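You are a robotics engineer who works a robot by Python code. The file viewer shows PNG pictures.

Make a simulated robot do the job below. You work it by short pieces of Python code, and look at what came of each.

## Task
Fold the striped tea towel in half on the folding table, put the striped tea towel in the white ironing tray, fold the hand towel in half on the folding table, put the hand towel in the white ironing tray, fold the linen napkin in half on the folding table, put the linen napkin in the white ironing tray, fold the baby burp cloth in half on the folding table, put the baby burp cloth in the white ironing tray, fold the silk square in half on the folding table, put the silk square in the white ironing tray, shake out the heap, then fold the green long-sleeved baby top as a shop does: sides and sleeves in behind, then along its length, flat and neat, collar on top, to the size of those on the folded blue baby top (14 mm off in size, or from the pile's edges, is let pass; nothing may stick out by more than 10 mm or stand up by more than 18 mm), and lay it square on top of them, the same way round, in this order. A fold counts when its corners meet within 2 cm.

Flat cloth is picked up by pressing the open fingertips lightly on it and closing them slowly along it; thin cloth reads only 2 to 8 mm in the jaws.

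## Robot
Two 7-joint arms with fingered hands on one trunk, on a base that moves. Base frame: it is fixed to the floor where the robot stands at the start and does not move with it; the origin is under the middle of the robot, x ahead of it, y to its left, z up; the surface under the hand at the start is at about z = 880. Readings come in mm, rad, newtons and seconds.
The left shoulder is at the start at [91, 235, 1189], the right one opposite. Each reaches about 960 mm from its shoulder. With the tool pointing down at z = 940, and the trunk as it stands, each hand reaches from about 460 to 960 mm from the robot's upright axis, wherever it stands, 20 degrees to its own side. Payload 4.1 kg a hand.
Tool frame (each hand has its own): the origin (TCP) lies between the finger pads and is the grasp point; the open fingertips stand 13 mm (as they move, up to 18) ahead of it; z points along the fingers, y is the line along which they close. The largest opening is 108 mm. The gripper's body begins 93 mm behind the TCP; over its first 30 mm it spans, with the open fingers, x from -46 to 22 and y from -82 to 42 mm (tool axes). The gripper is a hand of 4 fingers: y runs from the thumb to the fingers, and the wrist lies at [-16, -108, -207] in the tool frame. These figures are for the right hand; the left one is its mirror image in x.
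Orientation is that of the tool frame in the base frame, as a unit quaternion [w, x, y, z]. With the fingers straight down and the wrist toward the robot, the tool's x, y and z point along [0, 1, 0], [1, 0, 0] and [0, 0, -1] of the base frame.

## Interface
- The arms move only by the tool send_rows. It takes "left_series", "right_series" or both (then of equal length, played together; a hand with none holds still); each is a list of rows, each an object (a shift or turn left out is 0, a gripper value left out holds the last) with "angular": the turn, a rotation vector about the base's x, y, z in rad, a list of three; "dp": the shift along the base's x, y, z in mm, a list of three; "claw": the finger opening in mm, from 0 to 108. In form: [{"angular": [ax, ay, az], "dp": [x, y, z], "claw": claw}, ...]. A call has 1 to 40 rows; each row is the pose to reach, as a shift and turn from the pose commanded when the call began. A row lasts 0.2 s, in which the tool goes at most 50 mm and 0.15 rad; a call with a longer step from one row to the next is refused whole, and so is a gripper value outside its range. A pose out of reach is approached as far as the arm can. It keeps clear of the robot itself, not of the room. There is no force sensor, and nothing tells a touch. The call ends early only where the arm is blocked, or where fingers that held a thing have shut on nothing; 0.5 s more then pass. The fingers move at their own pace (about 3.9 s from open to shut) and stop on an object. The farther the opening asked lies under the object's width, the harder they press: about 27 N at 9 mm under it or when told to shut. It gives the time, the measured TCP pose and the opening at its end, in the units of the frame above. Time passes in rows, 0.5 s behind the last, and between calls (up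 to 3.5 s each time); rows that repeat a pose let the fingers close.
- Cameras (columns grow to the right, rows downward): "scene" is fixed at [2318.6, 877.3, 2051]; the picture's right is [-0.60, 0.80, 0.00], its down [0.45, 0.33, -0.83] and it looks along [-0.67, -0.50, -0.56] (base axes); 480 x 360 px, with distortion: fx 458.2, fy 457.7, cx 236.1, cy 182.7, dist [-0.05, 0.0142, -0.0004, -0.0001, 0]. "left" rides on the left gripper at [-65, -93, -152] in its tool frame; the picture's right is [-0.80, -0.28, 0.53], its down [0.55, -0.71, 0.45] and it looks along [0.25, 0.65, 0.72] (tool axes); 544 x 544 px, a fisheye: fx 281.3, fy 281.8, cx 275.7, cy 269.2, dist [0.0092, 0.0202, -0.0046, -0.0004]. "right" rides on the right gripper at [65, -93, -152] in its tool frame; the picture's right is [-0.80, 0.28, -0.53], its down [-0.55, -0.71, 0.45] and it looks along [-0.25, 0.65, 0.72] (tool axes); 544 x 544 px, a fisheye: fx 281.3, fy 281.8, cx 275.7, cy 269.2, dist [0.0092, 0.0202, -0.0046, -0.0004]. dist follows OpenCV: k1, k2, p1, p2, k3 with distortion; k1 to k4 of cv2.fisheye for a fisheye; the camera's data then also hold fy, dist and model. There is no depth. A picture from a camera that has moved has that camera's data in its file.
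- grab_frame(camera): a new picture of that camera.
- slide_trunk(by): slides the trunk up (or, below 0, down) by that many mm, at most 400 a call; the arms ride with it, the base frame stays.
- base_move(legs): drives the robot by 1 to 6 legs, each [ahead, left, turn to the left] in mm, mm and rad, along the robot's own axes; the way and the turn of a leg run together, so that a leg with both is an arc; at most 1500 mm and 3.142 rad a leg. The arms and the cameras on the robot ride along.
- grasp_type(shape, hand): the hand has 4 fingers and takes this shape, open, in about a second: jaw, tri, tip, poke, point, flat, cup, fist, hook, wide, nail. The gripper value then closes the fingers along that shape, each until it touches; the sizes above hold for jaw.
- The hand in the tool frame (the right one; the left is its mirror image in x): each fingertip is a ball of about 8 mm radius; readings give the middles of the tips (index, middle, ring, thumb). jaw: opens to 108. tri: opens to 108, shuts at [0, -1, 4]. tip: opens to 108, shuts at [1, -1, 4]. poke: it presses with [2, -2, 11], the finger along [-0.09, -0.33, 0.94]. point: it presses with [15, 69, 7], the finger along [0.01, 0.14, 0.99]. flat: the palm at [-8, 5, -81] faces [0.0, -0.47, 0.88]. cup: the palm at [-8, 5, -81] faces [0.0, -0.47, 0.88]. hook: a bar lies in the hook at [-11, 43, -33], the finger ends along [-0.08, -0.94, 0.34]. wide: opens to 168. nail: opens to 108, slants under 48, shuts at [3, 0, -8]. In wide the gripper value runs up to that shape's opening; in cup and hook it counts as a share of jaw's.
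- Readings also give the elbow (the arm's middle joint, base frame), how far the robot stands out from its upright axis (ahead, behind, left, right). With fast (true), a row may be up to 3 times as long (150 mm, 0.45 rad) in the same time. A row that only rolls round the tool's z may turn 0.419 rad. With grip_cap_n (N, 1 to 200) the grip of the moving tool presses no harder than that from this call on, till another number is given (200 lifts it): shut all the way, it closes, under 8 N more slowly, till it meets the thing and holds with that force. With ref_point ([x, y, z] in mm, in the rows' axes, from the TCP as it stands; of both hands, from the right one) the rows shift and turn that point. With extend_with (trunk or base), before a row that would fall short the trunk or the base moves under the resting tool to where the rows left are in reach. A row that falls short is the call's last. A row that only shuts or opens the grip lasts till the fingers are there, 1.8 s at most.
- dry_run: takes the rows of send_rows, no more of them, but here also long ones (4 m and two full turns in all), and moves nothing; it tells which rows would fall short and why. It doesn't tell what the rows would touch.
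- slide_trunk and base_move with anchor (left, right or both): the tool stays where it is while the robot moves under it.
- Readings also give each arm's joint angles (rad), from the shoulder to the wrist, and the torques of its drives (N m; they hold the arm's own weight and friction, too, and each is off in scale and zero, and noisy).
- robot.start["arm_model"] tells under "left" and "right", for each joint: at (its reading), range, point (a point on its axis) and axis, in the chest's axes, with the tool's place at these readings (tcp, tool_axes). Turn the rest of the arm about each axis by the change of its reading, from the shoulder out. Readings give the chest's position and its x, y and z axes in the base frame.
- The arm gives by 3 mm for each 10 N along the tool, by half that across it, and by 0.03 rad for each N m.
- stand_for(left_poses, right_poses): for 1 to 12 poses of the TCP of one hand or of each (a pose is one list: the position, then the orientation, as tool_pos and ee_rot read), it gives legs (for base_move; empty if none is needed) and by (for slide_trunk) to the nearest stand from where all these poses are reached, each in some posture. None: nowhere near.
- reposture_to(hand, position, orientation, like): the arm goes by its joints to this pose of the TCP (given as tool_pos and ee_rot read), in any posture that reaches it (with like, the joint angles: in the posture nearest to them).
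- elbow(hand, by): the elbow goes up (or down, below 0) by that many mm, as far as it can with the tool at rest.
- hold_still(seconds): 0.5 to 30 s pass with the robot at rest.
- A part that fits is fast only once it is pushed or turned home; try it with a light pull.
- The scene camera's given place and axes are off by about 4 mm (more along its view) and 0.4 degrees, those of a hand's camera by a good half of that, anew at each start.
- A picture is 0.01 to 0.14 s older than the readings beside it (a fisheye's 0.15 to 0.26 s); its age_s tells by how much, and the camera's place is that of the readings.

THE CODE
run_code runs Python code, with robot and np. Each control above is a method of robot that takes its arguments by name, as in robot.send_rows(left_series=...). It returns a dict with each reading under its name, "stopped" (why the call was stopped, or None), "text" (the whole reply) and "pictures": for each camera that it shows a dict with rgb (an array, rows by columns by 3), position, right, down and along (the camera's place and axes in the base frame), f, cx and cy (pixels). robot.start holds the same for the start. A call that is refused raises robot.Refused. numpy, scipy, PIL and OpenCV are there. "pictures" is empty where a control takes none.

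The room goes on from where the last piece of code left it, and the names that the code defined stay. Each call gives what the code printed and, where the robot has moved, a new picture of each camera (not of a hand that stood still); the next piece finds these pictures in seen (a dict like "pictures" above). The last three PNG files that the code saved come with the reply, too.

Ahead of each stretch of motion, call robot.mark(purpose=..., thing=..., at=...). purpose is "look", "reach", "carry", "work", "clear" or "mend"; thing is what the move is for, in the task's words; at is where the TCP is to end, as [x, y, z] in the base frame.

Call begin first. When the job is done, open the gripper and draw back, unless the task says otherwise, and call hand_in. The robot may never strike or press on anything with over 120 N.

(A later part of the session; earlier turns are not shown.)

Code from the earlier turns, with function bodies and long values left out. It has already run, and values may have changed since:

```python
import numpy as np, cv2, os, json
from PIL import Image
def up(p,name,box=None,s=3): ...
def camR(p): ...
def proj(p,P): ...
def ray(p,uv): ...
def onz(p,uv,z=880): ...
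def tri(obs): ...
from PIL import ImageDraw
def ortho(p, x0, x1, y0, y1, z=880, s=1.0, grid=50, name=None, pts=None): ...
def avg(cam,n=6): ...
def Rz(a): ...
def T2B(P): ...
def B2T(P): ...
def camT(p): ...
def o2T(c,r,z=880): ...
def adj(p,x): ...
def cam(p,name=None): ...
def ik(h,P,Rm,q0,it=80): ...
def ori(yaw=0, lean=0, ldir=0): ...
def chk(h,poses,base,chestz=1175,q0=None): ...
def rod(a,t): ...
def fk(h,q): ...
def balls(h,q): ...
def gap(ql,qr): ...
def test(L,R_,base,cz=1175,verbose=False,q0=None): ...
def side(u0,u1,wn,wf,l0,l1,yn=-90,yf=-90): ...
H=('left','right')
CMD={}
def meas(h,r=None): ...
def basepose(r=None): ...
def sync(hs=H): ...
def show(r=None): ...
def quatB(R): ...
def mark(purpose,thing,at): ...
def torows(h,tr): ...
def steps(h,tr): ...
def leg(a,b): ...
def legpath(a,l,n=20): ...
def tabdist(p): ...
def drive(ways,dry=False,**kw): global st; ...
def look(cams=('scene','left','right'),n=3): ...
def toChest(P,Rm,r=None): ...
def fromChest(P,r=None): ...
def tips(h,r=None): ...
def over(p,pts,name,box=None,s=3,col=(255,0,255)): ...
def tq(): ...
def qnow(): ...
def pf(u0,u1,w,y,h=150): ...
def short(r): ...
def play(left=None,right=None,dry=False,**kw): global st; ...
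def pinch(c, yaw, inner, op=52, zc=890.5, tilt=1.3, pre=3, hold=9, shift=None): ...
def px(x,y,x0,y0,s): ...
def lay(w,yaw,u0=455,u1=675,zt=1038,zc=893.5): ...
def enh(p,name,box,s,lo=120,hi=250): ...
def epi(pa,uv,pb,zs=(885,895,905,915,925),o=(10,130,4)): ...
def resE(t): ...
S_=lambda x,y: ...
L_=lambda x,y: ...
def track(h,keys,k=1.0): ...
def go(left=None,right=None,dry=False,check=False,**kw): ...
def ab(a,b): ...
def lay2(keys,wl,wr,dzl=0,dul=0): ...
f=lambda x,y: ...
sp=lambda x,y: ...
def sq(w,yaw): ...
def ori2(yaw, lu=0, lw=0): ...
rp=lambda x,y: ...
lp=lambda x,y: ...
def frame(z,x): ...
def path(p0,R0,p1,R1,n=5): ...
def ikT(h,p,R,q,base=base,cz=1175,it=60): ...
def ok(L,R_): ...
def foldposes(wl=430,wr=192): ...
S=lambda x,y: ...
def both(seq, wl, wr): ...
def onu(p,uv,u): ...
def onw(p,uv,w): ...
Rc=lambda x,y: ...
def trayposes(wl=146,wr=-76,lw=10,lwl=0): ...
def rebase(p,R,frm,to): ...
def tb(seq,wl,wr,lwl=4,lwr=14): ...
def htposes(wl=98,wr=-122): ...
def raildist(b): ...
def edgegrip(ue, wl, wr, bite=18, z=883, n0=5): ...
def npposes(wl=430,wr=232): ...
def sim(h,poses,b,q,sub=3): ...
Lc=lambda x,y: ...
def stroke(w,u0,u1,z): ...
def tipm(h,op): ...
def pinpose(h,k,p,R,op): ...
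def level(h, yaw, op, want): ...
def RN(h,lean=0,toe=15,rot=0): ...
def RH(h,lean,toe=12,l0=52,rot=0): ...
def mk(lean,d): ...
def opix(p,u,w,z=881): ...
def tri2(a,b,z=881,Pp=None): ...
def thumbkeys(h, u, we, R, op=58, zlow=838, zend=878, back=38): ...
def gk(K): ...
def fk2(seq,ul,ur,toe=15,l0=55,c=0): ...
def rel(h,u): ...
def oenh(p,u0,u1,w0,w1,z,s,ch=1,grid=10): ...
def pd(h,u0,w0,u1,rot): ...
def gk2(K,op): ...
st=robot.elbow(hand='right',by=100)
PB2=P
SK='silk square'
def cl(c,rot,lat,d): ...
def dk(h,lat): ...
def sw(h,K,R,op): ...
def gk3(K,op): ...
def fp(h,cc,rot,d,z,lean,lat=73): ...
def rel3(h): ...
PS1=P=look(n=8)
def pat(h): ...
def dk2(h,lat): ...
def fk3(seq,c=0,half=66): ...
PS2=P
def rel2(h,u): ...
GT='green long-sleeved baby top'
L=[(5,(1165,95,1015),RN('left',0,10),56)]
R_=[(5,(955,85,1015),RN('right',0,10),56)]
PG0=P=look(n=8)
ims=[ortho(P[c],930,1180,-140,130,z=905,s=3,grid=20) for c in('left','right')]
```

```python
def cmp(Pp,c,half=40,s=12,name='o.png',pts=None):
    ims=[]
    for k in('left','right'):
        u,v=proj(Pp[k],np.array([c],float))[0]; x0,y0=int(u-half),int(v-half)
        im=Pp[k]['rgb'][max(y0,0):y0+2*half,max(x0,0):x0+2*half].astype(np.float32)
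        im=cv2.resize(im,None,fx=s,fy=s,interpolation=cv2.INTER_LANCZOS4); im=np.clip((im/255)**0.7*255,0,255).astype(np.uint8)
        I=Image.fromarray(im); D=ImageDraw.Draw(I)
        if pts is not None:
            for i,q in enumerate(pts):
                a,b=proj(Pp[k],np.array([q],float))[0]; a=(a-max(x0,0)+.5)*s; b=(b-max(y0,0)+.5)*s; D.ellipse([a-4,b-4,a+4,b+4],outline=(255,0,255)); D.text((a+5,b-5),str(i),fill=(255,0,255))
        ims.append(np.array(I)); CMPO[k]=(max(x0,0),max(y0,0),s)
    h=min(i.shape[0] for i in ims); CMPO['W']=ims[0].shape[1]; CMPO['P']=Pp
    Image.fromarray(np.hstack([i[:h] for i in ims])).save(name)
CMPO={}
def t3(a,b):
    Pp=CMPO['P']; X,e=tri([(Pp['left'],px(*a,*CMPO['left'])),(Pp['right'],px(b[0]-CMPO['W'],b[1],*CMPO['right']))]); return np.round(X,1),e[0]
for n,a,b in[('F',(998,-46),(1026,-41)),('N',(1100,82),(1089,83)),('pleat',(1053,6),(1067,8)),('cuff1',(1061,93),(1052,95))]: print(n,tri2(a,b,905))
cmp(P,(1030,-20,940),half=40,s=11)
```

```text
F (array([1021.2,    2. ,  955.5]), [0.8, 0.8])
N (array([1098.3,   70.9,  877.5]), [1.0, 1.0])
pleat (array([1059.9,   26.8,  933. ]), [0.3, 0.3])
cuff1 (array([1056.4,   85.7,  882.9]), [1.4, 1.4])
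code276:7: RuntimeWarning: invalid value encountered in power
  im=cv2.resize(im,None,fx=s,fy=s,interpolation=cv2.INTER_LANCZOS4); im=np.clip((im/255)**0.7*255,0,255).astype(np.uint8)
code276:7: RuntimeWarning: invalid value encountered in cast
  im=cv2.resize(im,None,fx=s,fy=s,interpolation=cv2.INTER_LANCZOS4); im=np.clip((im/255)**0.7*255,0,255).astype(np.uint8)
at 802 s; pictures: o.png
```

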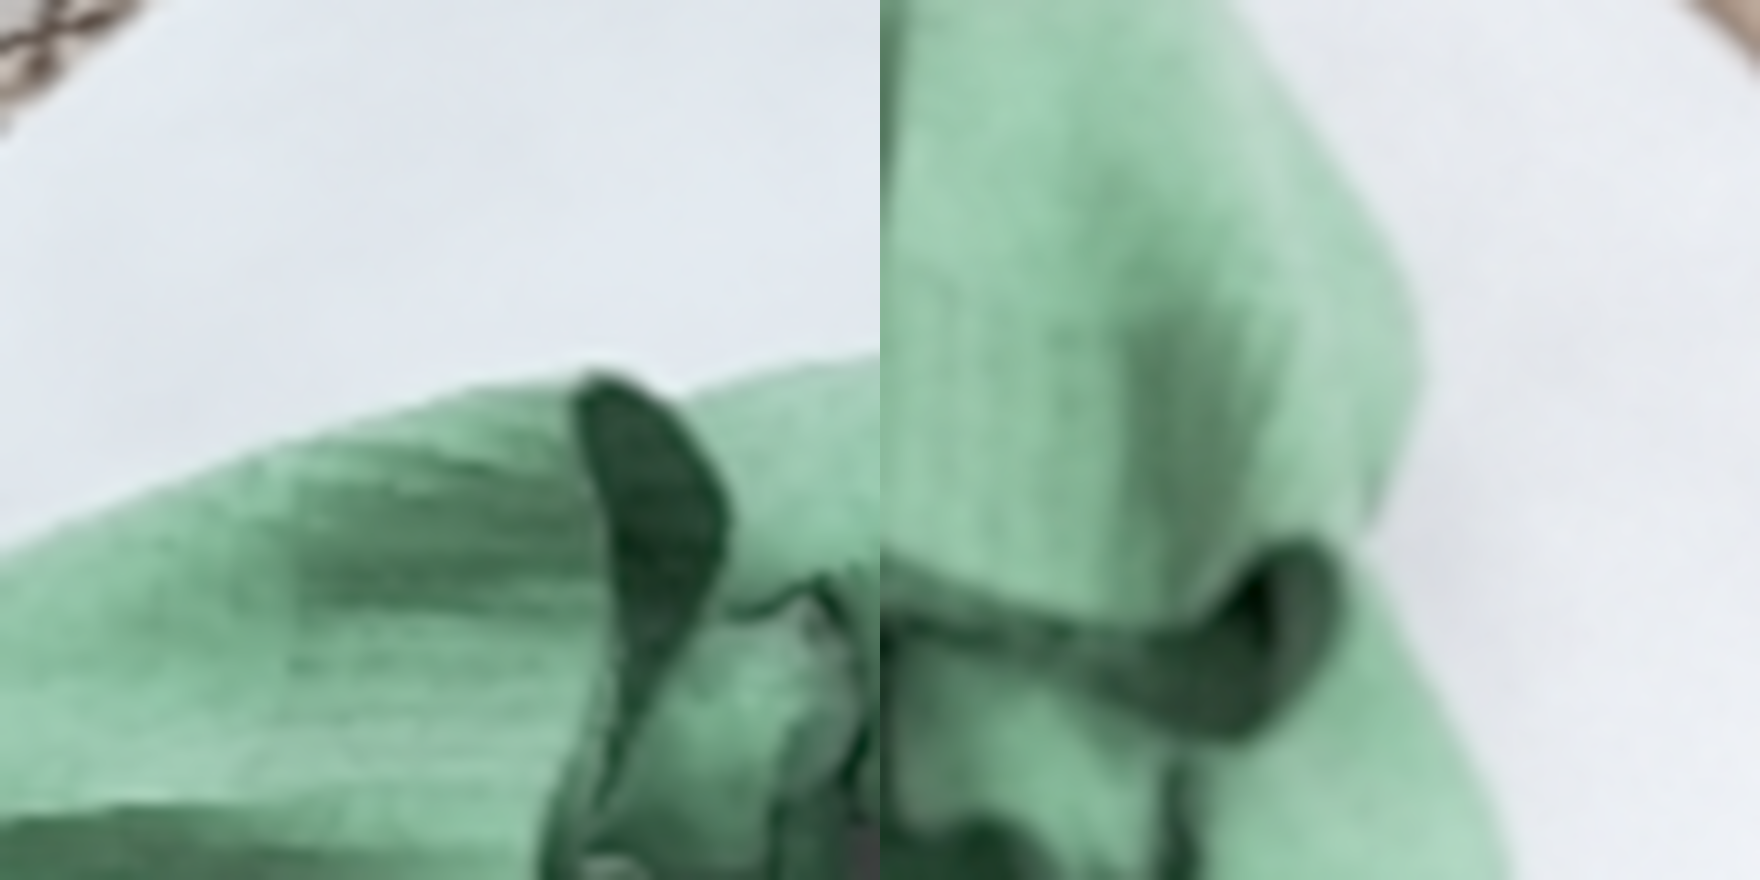

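```python
def epi(Pp,a,zs=np.arange(880,1000,10)):
    # points on the left ray through crop pixel a
    return [onz(Pp['left'],px(*a,*CMPO['left']),z) for z in zs]
print('tip',t3((597,372),(1312,535)))
print('low bulge',t3((728,520),(1235,740)))
print('upper valley',t3((610,610),(1160,628)))
print('rib line valley',t3((295,590),(1130,325)))
print('rib line side',t3((290,470),(1290,322)))
print('knob',t3((822,578),(1185,765)))
def sweep(Pp,u0,u1,w0,w1,zs,s=1.0,win=9):
    best=None; C=[]
    for z in zs:
        a,b=[ortho(Pp[c],u0,u1,w0,w1,z=z,s=s,grid=0).astype(np.float32) for c in('left','right')]
        ga,gb=[np.log(cv2.GaussianBlur(i[...,1],(0,0),0.8*s)+8) for i in(a,b)]
        ga-=cv2.GaussianBlur(ga,(0,0),6*s); gb-=cv2.GaussianBlur(gb,(0,0),6*s)
        bl=lambda x:cv2.GaussianBlur(x,(0,0),win*s/2)
        ncc=bl(ga*gb)/np.sqrt(bl(ga*ga)*bl(gb*gb)+1e-9)
        ma,mb=[((i[...,1]-i[...,0])/(i[...,1]+10)>0.15) for i in(a,b)]
        C.append(np.where(ma&mb,ncc,-1))
    C=np.array(C); k=C.argmax(0); return np.array(zs)[k],C.max(0)
def adj(Pp,dw=1.1):
    # the two hand cameras disagree by about 2 mm across their base line: share it
    out=dict(Pp)
    for c,sg in(('left',1),('right',-1)):
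        q=dict(Pp[c]); q['position']=np.array(q['position'],float)+[0,sg*dw,0]; out[c]=q
    return out
import matplotlib; matplotlib.use('Agg')
```

```text
tip (array([1022.7,    5.7,  959.7]), 0.9)
low bulge (array([1016.7,    7.9,  933.2]), 1.2)
upper valley (array([1.0299e+03, 7.0000e-01, 9.2780e+02]), 0.4)
rib line valley (array([1052.6,  -16.7,  940.5]), 1.8)
rib line side (array([1042.1,  -31.6,  939.6]), 1.3)
knob (array([1017.8,   21.3,  938.3]), 1.7)
Traceback (most recent call last):
  File "code277", line 28, in <module>
    import matplotlib; matplotlib.use('Agg')
    ^^^^^^^^^^^^^^^^^
ModuleNotFoundError: No module named 'matplotlib'
at 802 s; pictures: none, as the robot has not moved
```

```python
def frzy(z,y):
    z=np.array(z,float); z/=np.linalg.norm(z); y=np.array(y,float); y-=z*(y@z); y/=np.linalg.norm(y); return np.stack([np.cross(y,z),y,z],1)
RF=frzy((0.235,-0.44,-0.866),(-0.88,-0.47,0))
G=np.array([1029.5,-7.5,942]); TF=G-4*RF[:,2]
L=[(10,TF-42*RF[:,2],RF,28)]; R_=[(8,(905,120,1010),RN('right',5,15),50)]
print(ok(L+[(3,TF,None,28)],R_))
mark('reach',GT,TF)
r=go(L,R_,check=True)
P=look(n=5)
def cmp(Pp,c,half=40,s=12,name='o.png',pts=None,g=0.75):
    ims=[]
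    for k in('left','right'):
        u,v=proj(Pp[k],np.array([c],float))[0]; x0,y0=[int(np.clip(t-half,0,544-2*half)) for t in(u,v)]
        im=Pp[k]['rgb'][y0:y0+2*half,x0:x0+2*half].astype(np.float32)
        im=cv2.resize(im,None,fx=s,fy=s,interpolation=cv2.INTER_CUBIC); im=(np.clip(im/255,0,1)**g*255).astype(np.uint8)
        I=Image.fromarray(im); D=ImageDraw.Draw(I)
        if pts is not None:
            for i,q in enumerate(pts):
                a,b=proj(Pp[k],np.array([q],float))[0]; a=(a-x0+.5)*s; b=(b-y0+.5)*s; D.ellipse([a-4,b-4,a+4,b+4],outline=(255,0,255)); D.text((a+5,b-5),str(i),fill=(255,0,255))
        ims.append(np.array(I)); CMPO[k]=(x0,y0,s)
    CMPO['W']=ims[0].shape[1]; CMPO['P']=Pp
    Image.fromarray(np.hstack(ims)).save(name)
tp=TF+tipm('left',28)@RF.T
cmp(P,G,half=70,s=6,pts=[G,*tp,(1022.7,5.7,959.7)])
```

```text
OK
t 805.5 stopped None base [1059.4  819.4  -90.5] chest z 1187.0
  left [1018.5   13.1  982.1] off cmd [-0.2  0.4  0.2] rot 0.004 open 29.2 q [ 1.52  0.52 -1.52  1.43  0.92 -0.78  0.31]
  right [ 903.9  120.1 1009.9] off cmd [-1.1  0.1 -0.1] rot 0.002 open 50.2 q [ 1.18  1.   -1.1   2.    0.86 -1.19  1.07]
Traceback (most recent call last):
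  File "code278", line 10, in <module>
    P=look(n=5)
  File "code10", line 3, in look
    return {c:cam(avg(c,n)) for c in cams}
              ~~~^^^^^^^^^^
  File "code5", line 24, in cam
    return adj(q,XS) if p['model']!='fisheye' else q
           ~~~^^^^^^
  File "code277", line 26, in adj
    q=dict(Pp[c]); q['position']=np.array(q['position'],float)+[0,sg*dw,0]; out[c]=q
           ~~^^^
KeyError: 'left'
at 806 s; pictures: scene, right, left
```

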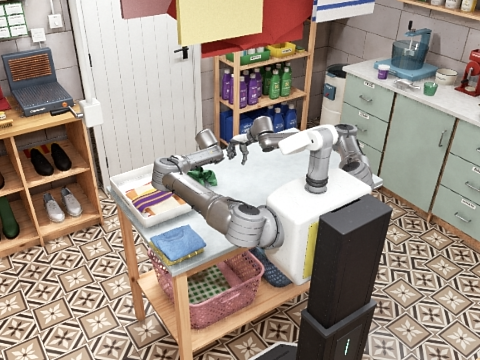

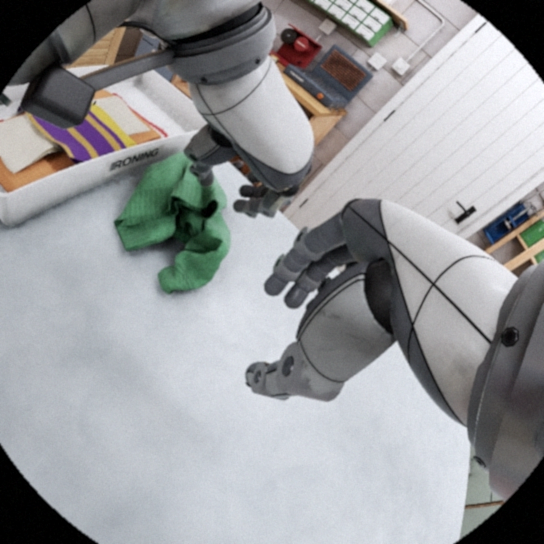

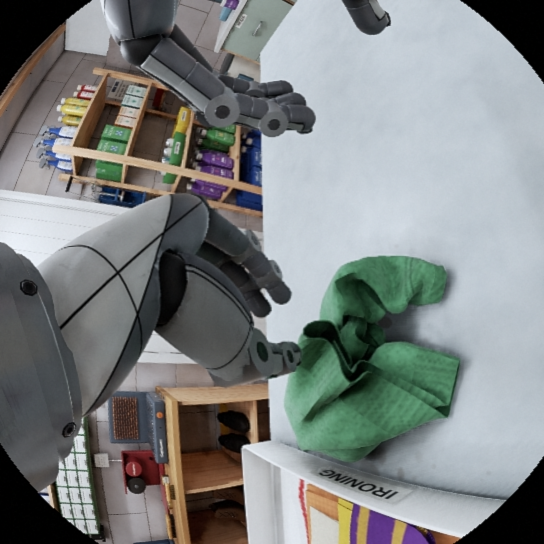

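```python
import linecache
for k in ['code%d'%i for i in range(1,12)]:
    src=''.join(linecache.getlines(k))
    i=src.find('def adj(')
    if i>=0:
        j=i+1
        lines=src[i:].split('\n'); out=[lines[0]]
        for l in lines[1:]:
            if l.startswith(' '): out.append(l)
            else: break
        print(k,'\n'.join(out)); ADJSRC='\n'.join(out)
exec(ADJSRC)
P=look(n=5)
def cmp(Pp,c,half=40,s=12,name='o.png',pts=None,g=0.75):
    ims=[]
    for k in('left','right'):
        u,v=proj(Pp[k],np.array([c],float))[0]; x0,y0=[int(np.clip(t-half,0,544-2*half)) for t in(u,v)]
        im=Pp[k]['rgb'][y0:y0+2*half,x0:x0+2*half].astype(np.float32)
        im=cv2.resize(im,None,fx=s,fy=s,interpolation=cv2.INTER_CUBIC); im=(np.clip(im/255,0,1)**g*255).astype(np.uint8)
        I=Image.fromarray(im); D=ImageDraw.Draw(I)
        if pts is not None:
            for i,q in enumerate(pts):
                a,b=proj(Pp[k],np.array([q],float))[0]; a=(a-x0+.5)*s; b=(b-y0+.5)*s; D.ellipse([a-4,b-4,a+4,b+4],outline=(255,0,255)); D.text((a+5,b-5),str(i),fill=(255,0,255))
        ims.append(np.array(I)); CMPO[k]=(x0,y0,s)
    CMPO['W']=ims[0].shape[1]; CMPO['P']=Pp
    Image.fromarray(np.hstack(ims)).save(name)
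tp=TF+tipm('left',28)@RF.T
cmp(P,G,half=70,s=6,pts=[G,*tp,(1022.7,5.7,959.7)])
```

```text
code5 def adj(p,x):
    q=dict(p); R=Rot.from_rotvec(x[3:6]).as_matrix()
    q['position']=np.asarray(p['position'])+x[:3]
    for k in('right','down','along'): q[k]=R@np.asarray(p[k])
    return q
at 806 s; pictures: o.png
```

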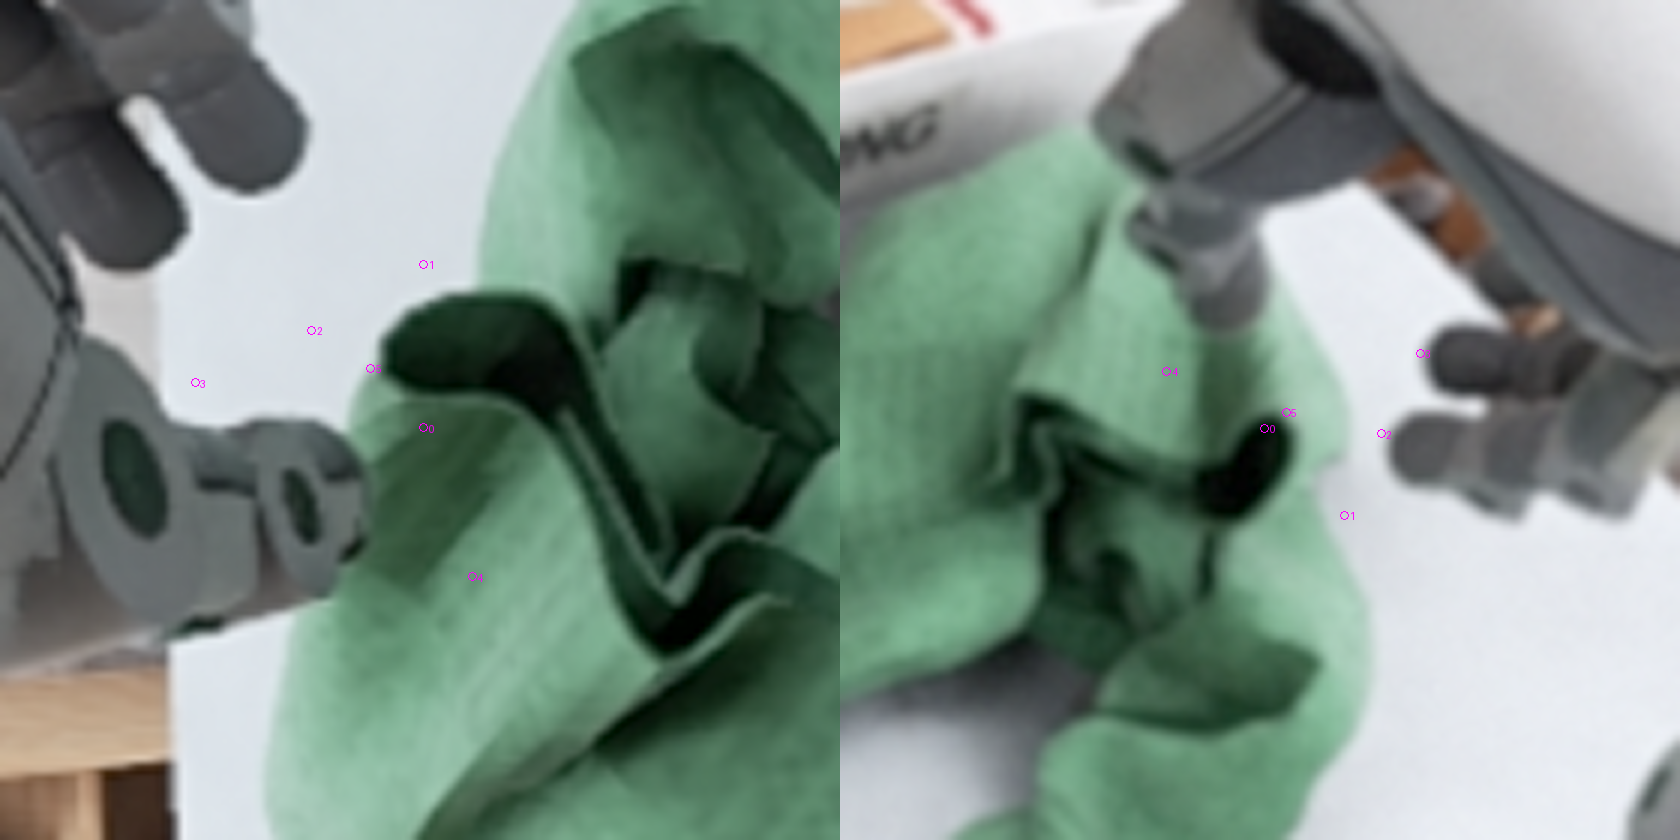

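```python
print(t3((380,352),(1284,420)),t3((545,295),(1235,520)),t3((520,400),(1198,470)))
G2=G+np.array([-2.5,-1,-0.5]); TF=G2-4*RF[:,2]
mark('reach',GT,TF)
r=go([(4,TF,None,28),(1,None,None,0),(6,None,None,0)],None,grip_cap_n=18)
P=look(n=4)
cmp(P,G,half=70,s=6)
print(np.round(tips('left'),1))
```

```text
(array([1021.1,    8.6,  960.4]), 0.1) (array([1015.5,   18.6,  942.8]), 0.6) (array([1027.8,   15.6,  944. ]), 0.6)
t 810.2 stopped None base [1059.4  819.4  -90.5] chest z 1185.8
  left [1026.4   -6.4  944.9] off cmd [ 0.3  0.4 -0.1] rot 0.004 open 0.0 q [ 1.49  0.48 -1.55  1.32  0.91 -0.7   0.28]
  right [ 903.9  120.1 1009.9] off cmd [-1.1  0.1 -0.1] rot 0.002 open 50.2 q [ 1.18  1.   -1.1   2.    0.86 -1.19  1.07]
[[1022.8   -9.6  939.3]
 [1029.3  -15.1  943.2]
 [1037.   -28.3  958.8]
 [1034.9   -2.8  941.4]]
at 810 s; pictures: scene, left, o.png
```

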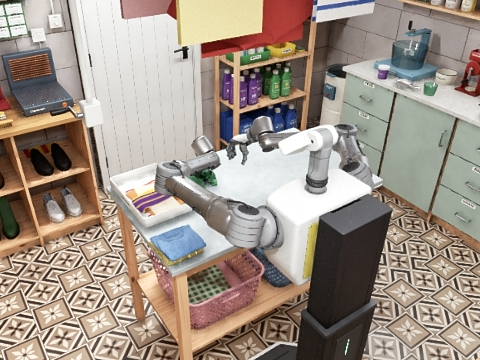

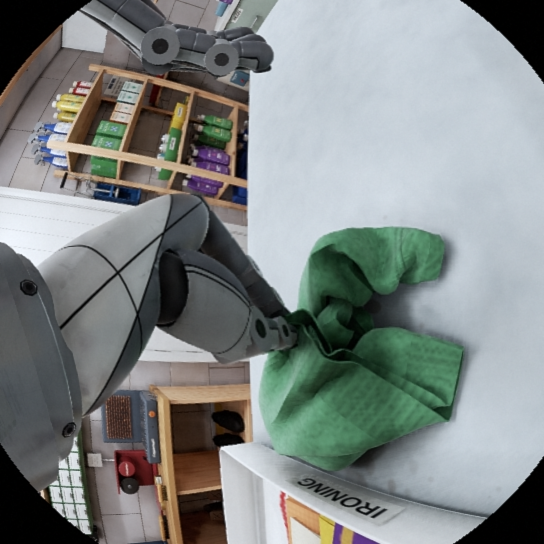

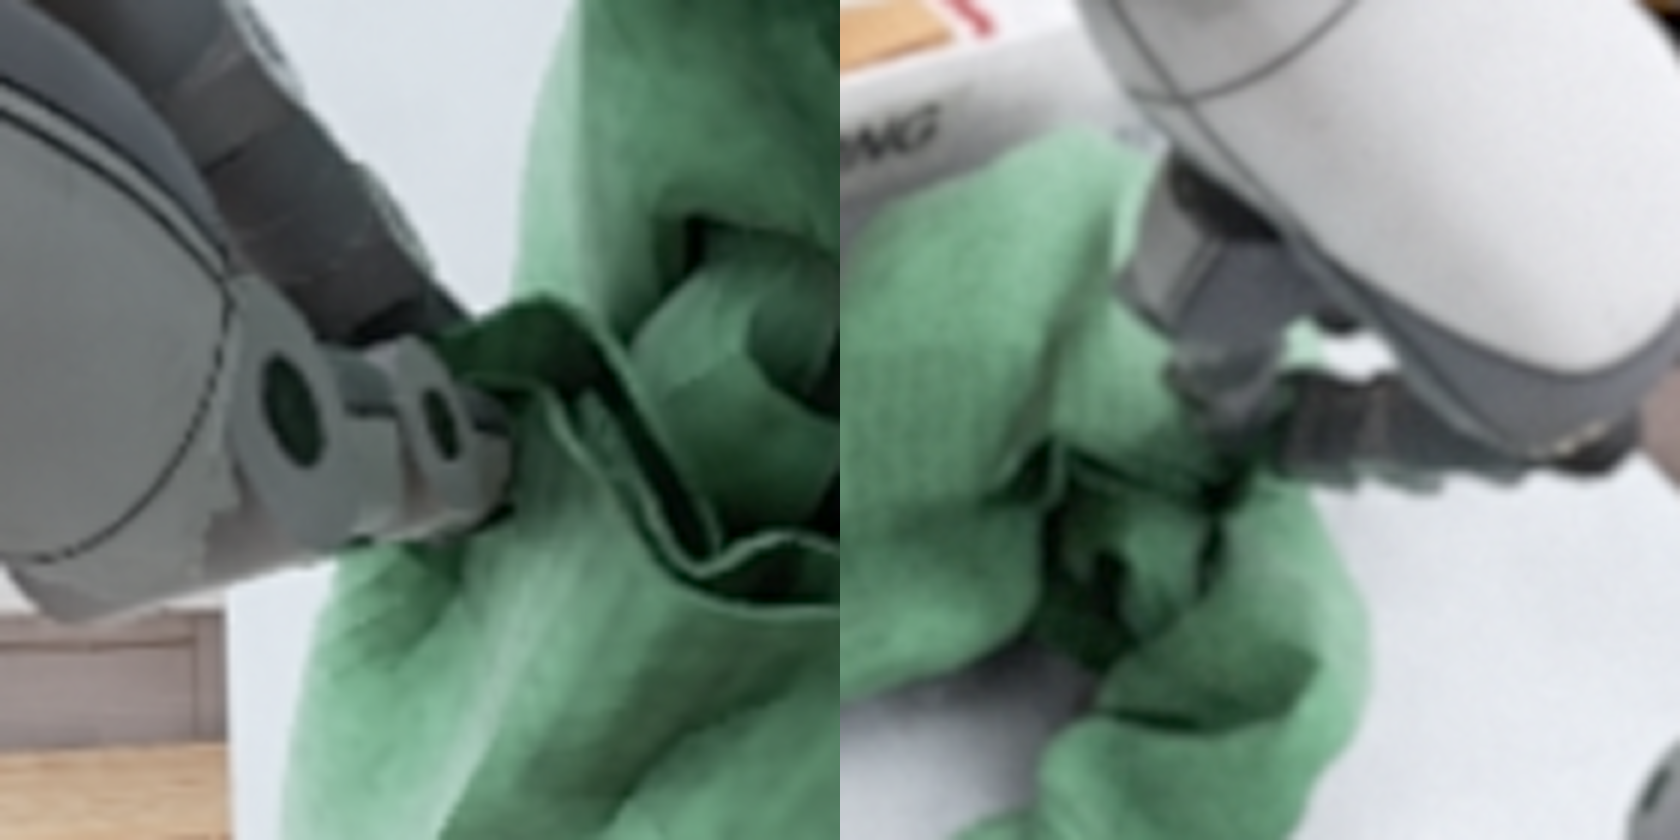

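```python
RLh=ori(-115,30,65)
L=[(3,TF+[-3,6,45],None,0),(6,(1015,60,1150),frzy((0,-0.48,-0.87),(-0.68,-0.66,0.3)),0),(6,(1010,130,1290),RLh,0)]
R_=[(3,None,None,50),(12,(860,235,1090),RN('right',32,25),50)]
mark('work',GT,(1010,130,1290))
r=go(L,R_,check=True)
P=look(n=4)
up(P['left'],'l.png',s=2); up(P['right'],'r.png',s=2); up(P['scene'],'s.png',(130,60,300,230),6)
```

```text
t 814.4 stopped None base [1059.4  819.4  -90.5] chest z 1185.6
  left [1009.5  131.1 1290.7] off cmd [-0.5  1.1  0.7] rot 0.002 open 0.0 q [ 1.67  0.78 -1.09  1.93  0.8  -1.22  1.23]
  right [ 858.8  235.4 1089.9] off cmd [-1.2  0.4 -0.1] rot 0.005 open 50.2 q [ 0.75  1.4  -0.83  2.47  0.34 -0.83  1.27]
at 818 s; pictures: scene, right, left, l.png, r.png, s.png
```

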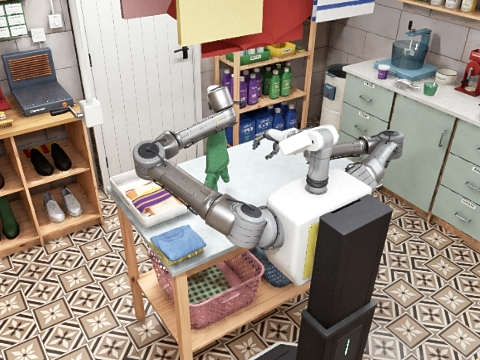

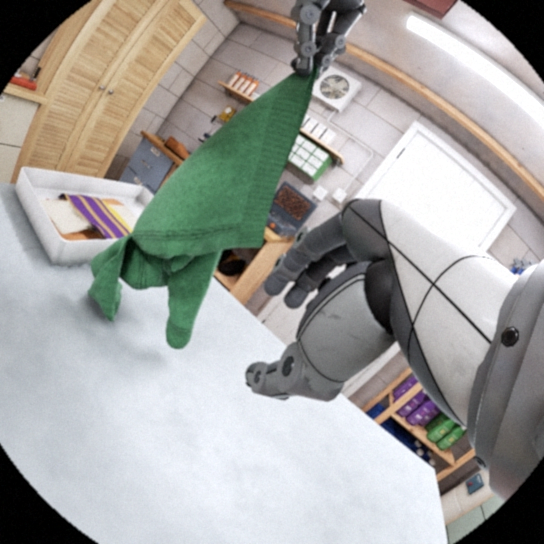

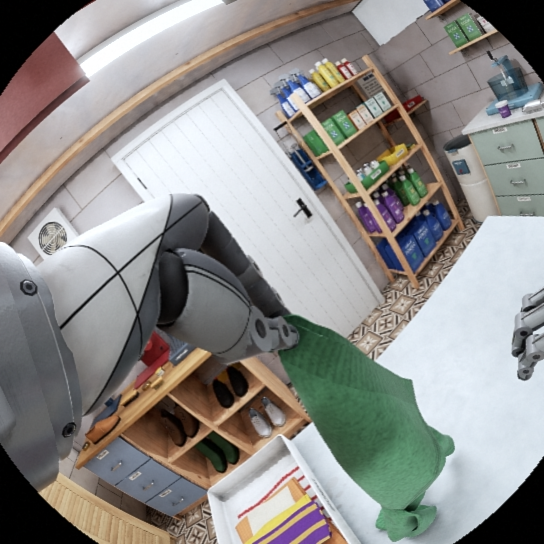

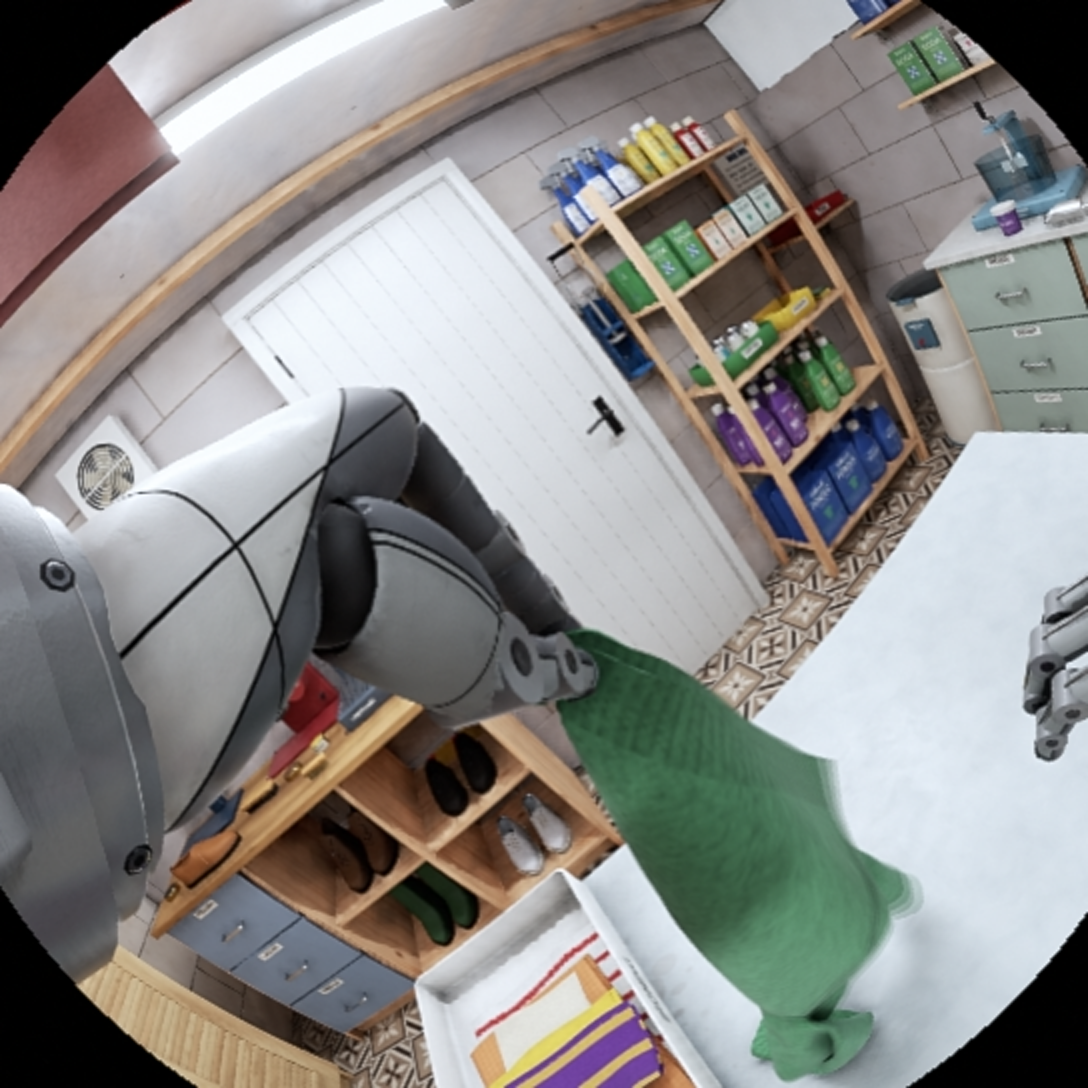

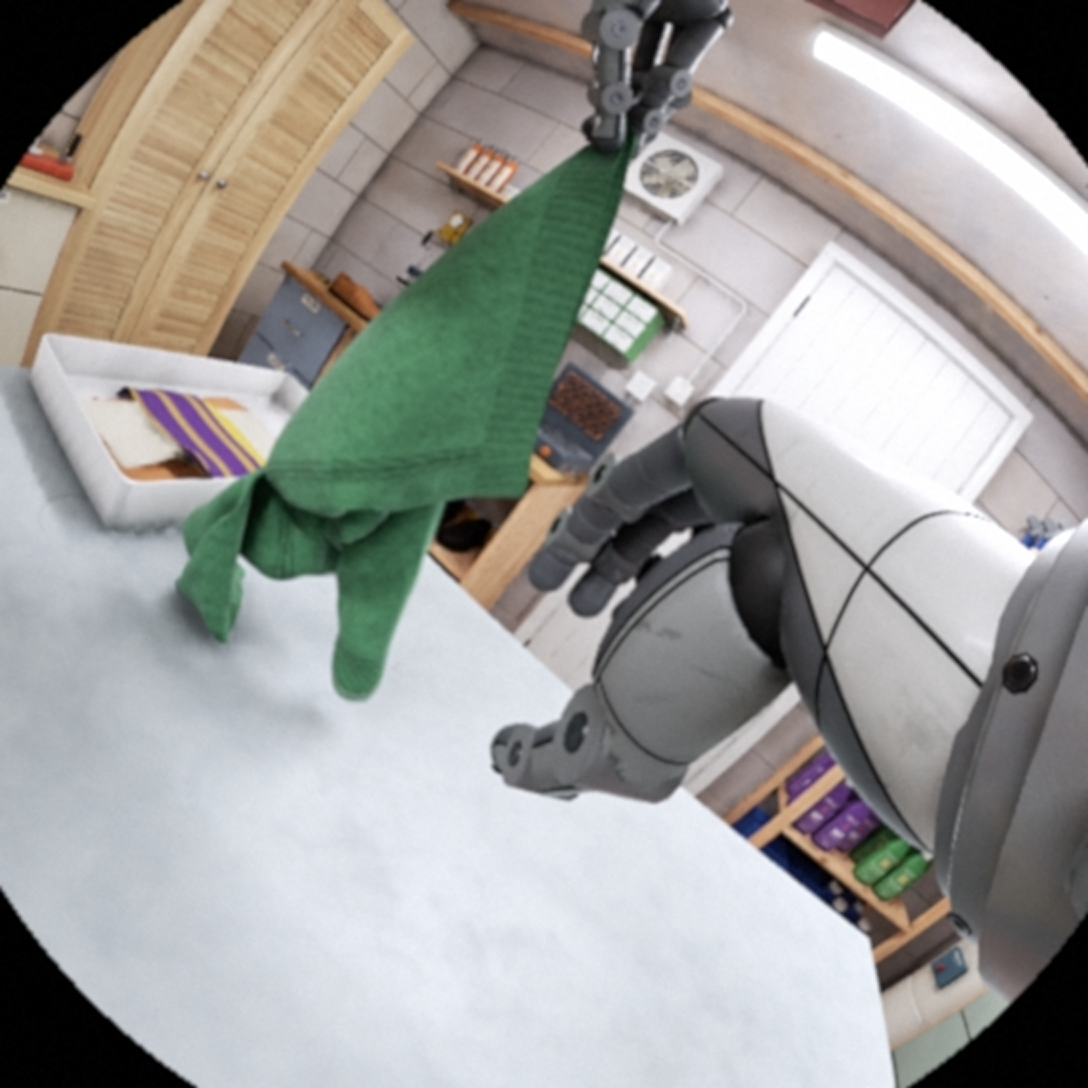

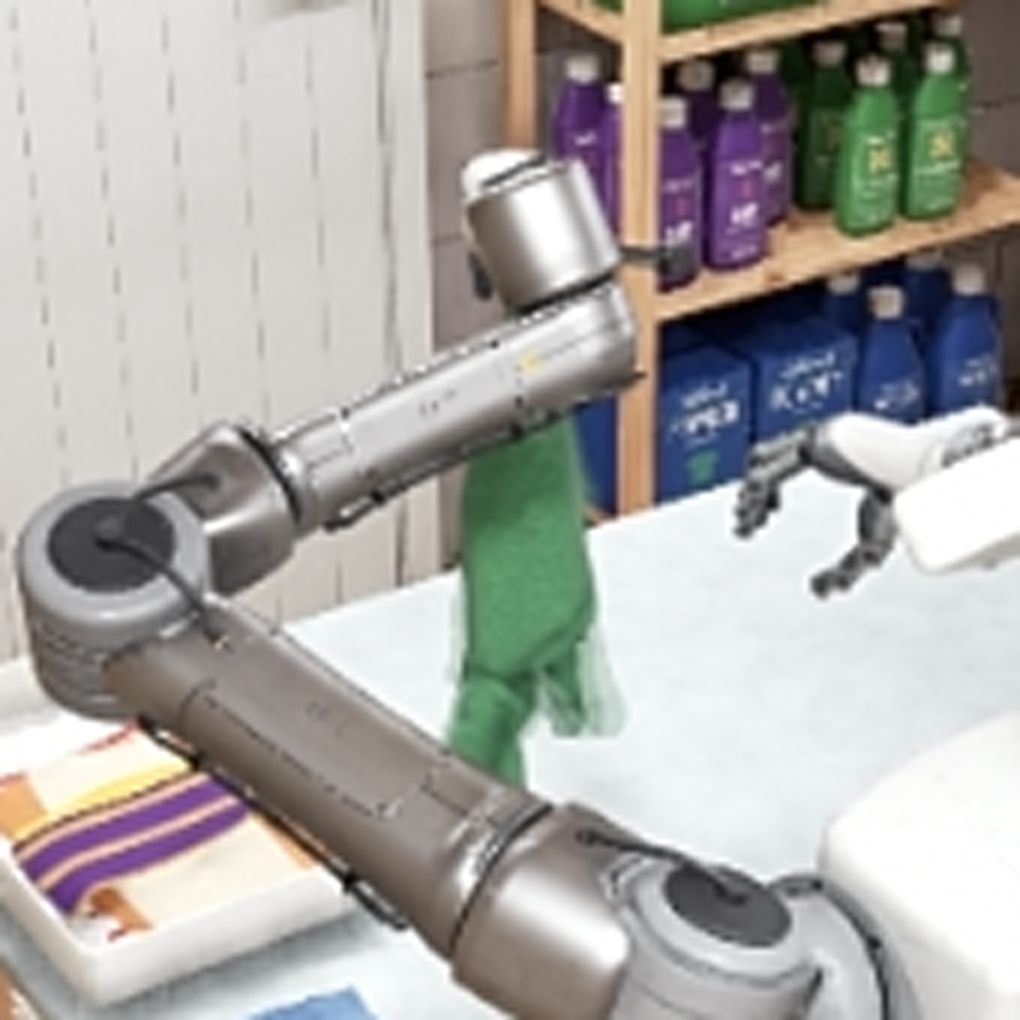

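```python
P=look(n=6)
def br(p,name,box,s,g=0.7,sharp=1.0):
    x0,y0,x1,y1=box; im=p['rgb'][y0:y1,x0:x1].astype(np.float32)
    im=im+sharp*(im-cv2.GaussianBlur(im,(0,0),1.5))
    im=cv2.resize(im,None,fx=s,fy=s,interpolation=cv2.INTER_CUBIC)
    Image.fromarray((np.clip(im/220,0,1)**g*255).astype(np.uint8)).save(name)
br(P['right'],'r.png',(75,190,285,360),6); br(P['left'],'l.png',(270,300,480,544),4)
up(P['scene'],'s.png',(190,120,250,200),12)
```

```text
at 818 s; pictures: r.png, l.png, s.png
```

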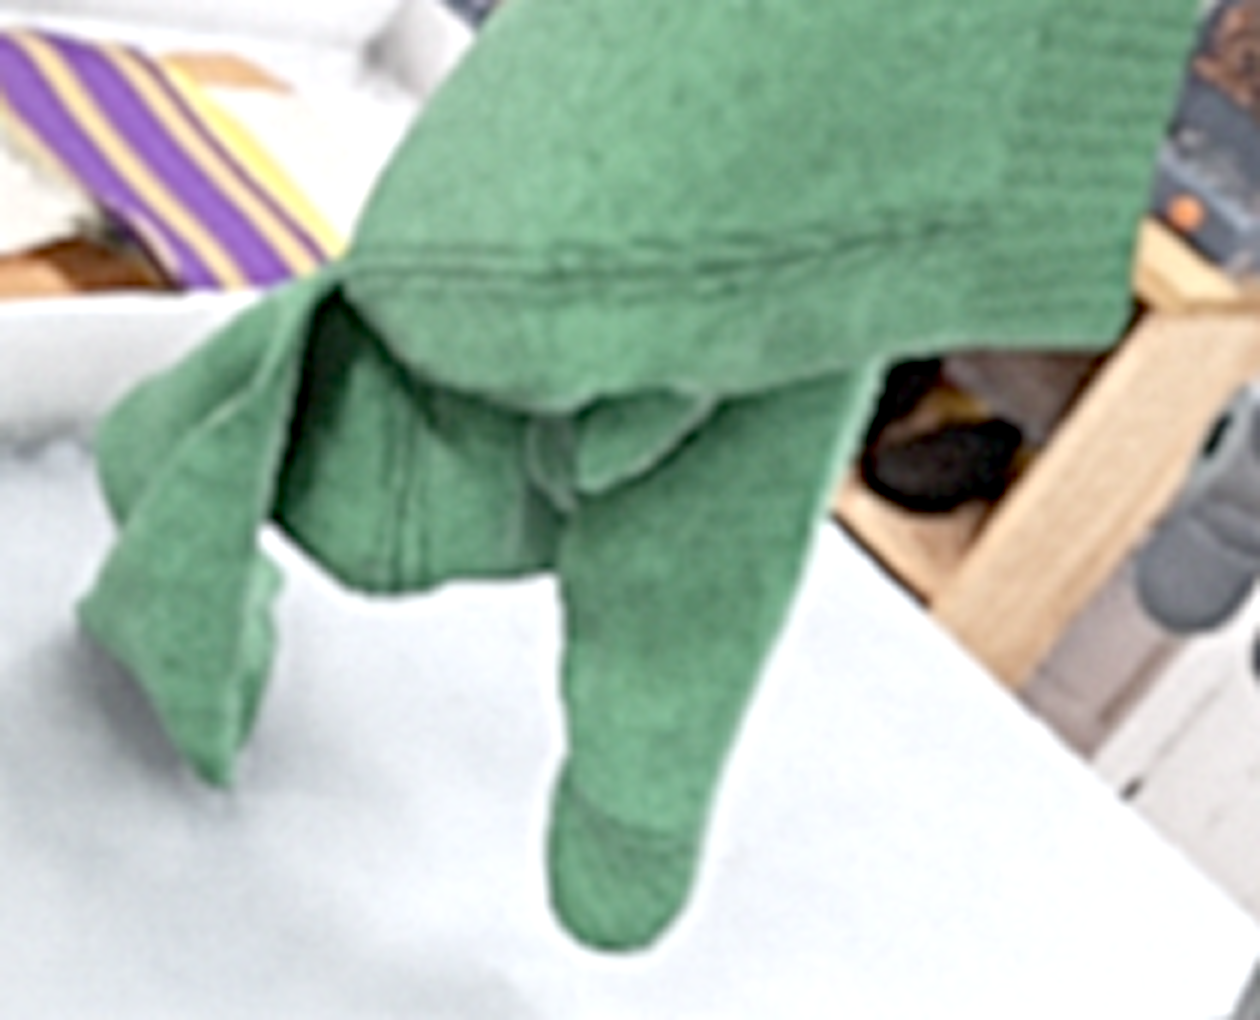

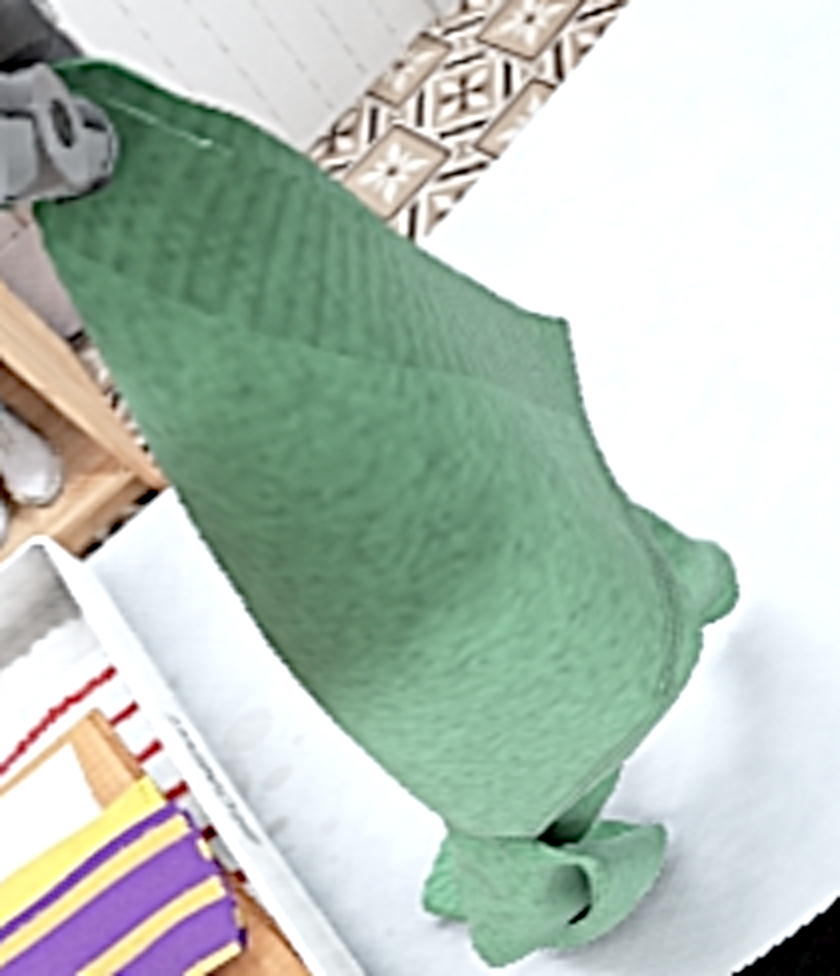

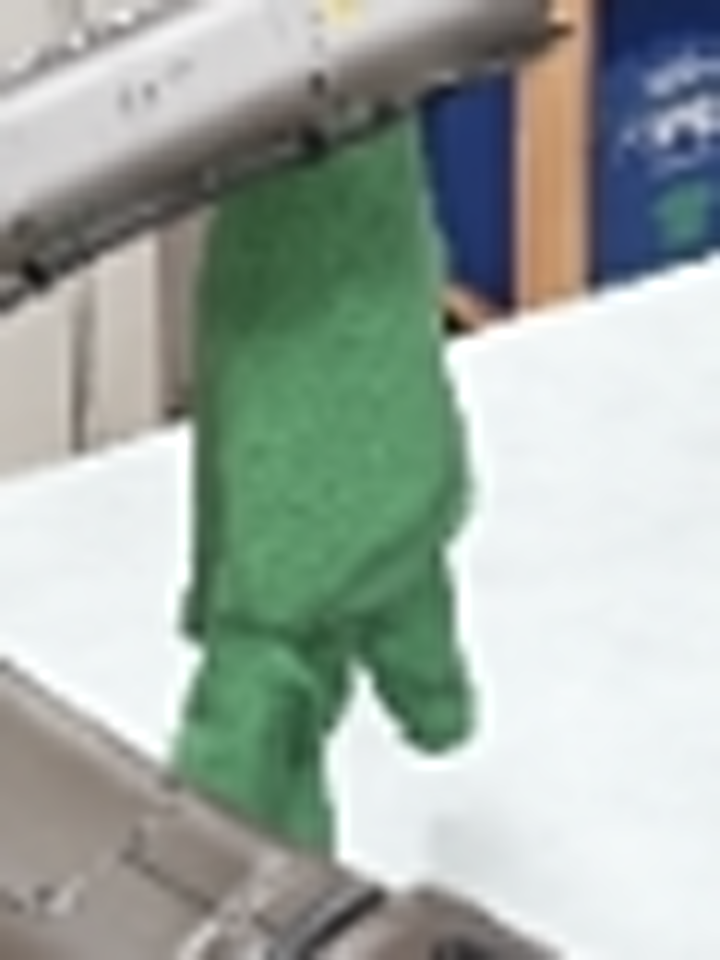

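```python
Lp=lambda x,y: (P['left'],px(x,y,270,300,4)); Rp=lambda x,y: (P['right'],px(x,y,75,190,6))
for n,a,b in [('corner',(566,320),(1125,340)),('corner/seam',(566,320),(1142,215)),('ribline',(580,415),(985,230)),('ribline2',(580,415),(955,348)),('armpit',(540,837),(345,268)),('cuff',(735,590),(620,950)),('sleeve2',(662,826),(222,785))]:
    X,e=tri([Lp(*a),Rp(*b)]); print(n,np.round(X,1),e)
print(meas('left')[0])
up(P['right'],'r.png',(200,20,380,260),5)
```

```text
corner [ 937.5   89.  1091.8] [0.2, 0.2]
corner/seam [ 944.5  107.7 1116.9] [0.2, 0.2]
ribline [ 961.6  121.7 1099.1] [1.1, 1.1]
ribline2 [ 957.5  105.9 1073.6] [2.2, 2.2]
armpit [1053.2  168.9 1020.5] [0.8, 0.8]
cuff [943.6 114.3 910.2] [2.6, 2.6]
sleeve2 [1032.   154.9  887.8] [0.4, 0.4]
[1009.47221184  131.08418486 1290.7       ]
at 818 s; pictures: r.png
```

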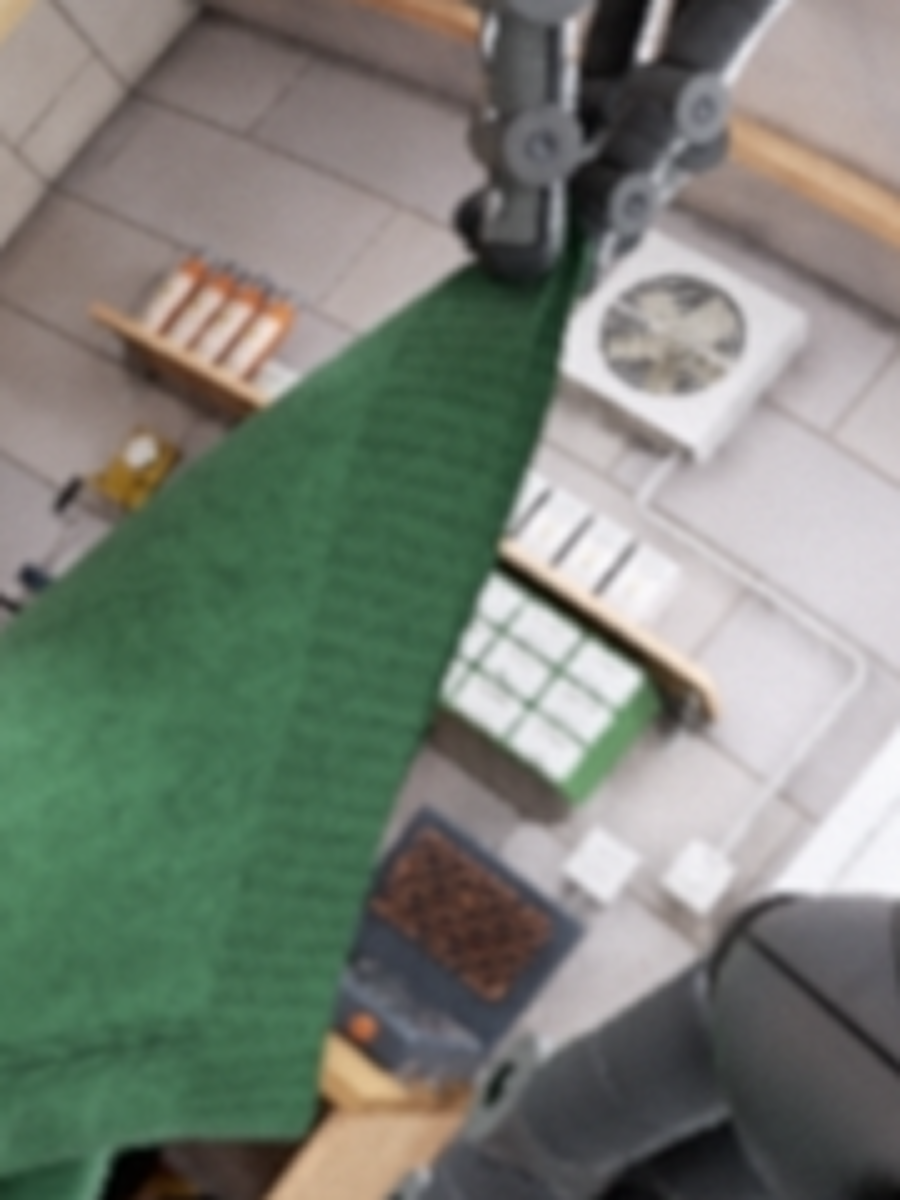

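```python
Z=Rz(np.radians(-55)); pL=np.array([1000,110,1290.])
Cn=pL+Z@(np.array([937.5,89,1091.8])-[1009.5,131,1290.7]); hd=Z@np.array([.34,.2,.92]); ld=Z@np.array([.68,.52,-.5]); nn=np.cross(hd,ld); nn/=np.linalg.norm(nn)
RNg=frzy(ld+0.15*hd,-nn); Gn=Cn+18*hd+18*ld
print(Cn,ld,nn,np.round(RNg,2))
L=[(12,pL,Z@RLh,0)]; R_=[(12,Gn-85*RNg[:,2],RNg,60)]
print(ok(L,R_+[(4,Gn,None,60)]))
q0={h:np.array(st[h+'_joint angles']) for h in H}
print(test(path(*CMD['left'],pL,Z@RLh,6)+[(pL,Z@RLh)],path(*CMD['right'],Gn-85*RNg[:,2],RNg,6)+[(Gn,RNg)],basepose(),q0=q0))
```

```text
[ 924.29811072  144.88873686 1091.1       ] [ 0.81599104 -0.25876364 -0.5       ] [0.32500656 0.94480325 0.04144342] [[ 0.34 -0.33  0.88]
 [-0.16 -0.94 -0.29]
 [ 0.93 -0.04 -0.37]]
OK
(0, np.float64(0.1), 171)
at 818 s; pictures: scene
```

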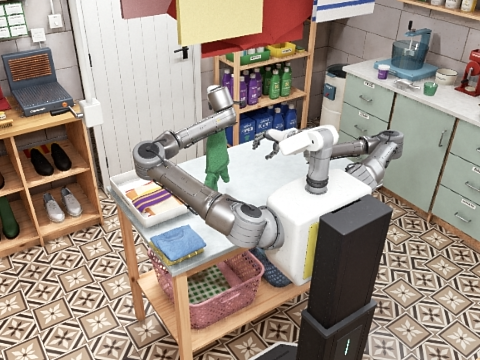

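```python
mark('reach',GT,Gn)
r=go(L,R_,check=True)
P=look(n=1)
up(P['scene'],'s.png',(170,80,290,220),7)
```

```text
t 822.0 stopped None base [1059.4  819.4  -90.5] chest z 1185.3
  left [1000.4  109.2 1289.9] off cmd [ 0.4 -0.8 -0.1] rot 0.003 open 0.0 q [ 1.58  0.69 -0.78  1.36  2.   -0.99 -0.37]
  right [ 869.3  161.5 1130.1] off cmd [-1.  -0.3  0.2] rot 0.004 open 58.9 q [ 0.6   1.16 -0.5   2.22  0.73 -0.73  2.05]
at 823 s; pictures: scene, right, left, s.png
```

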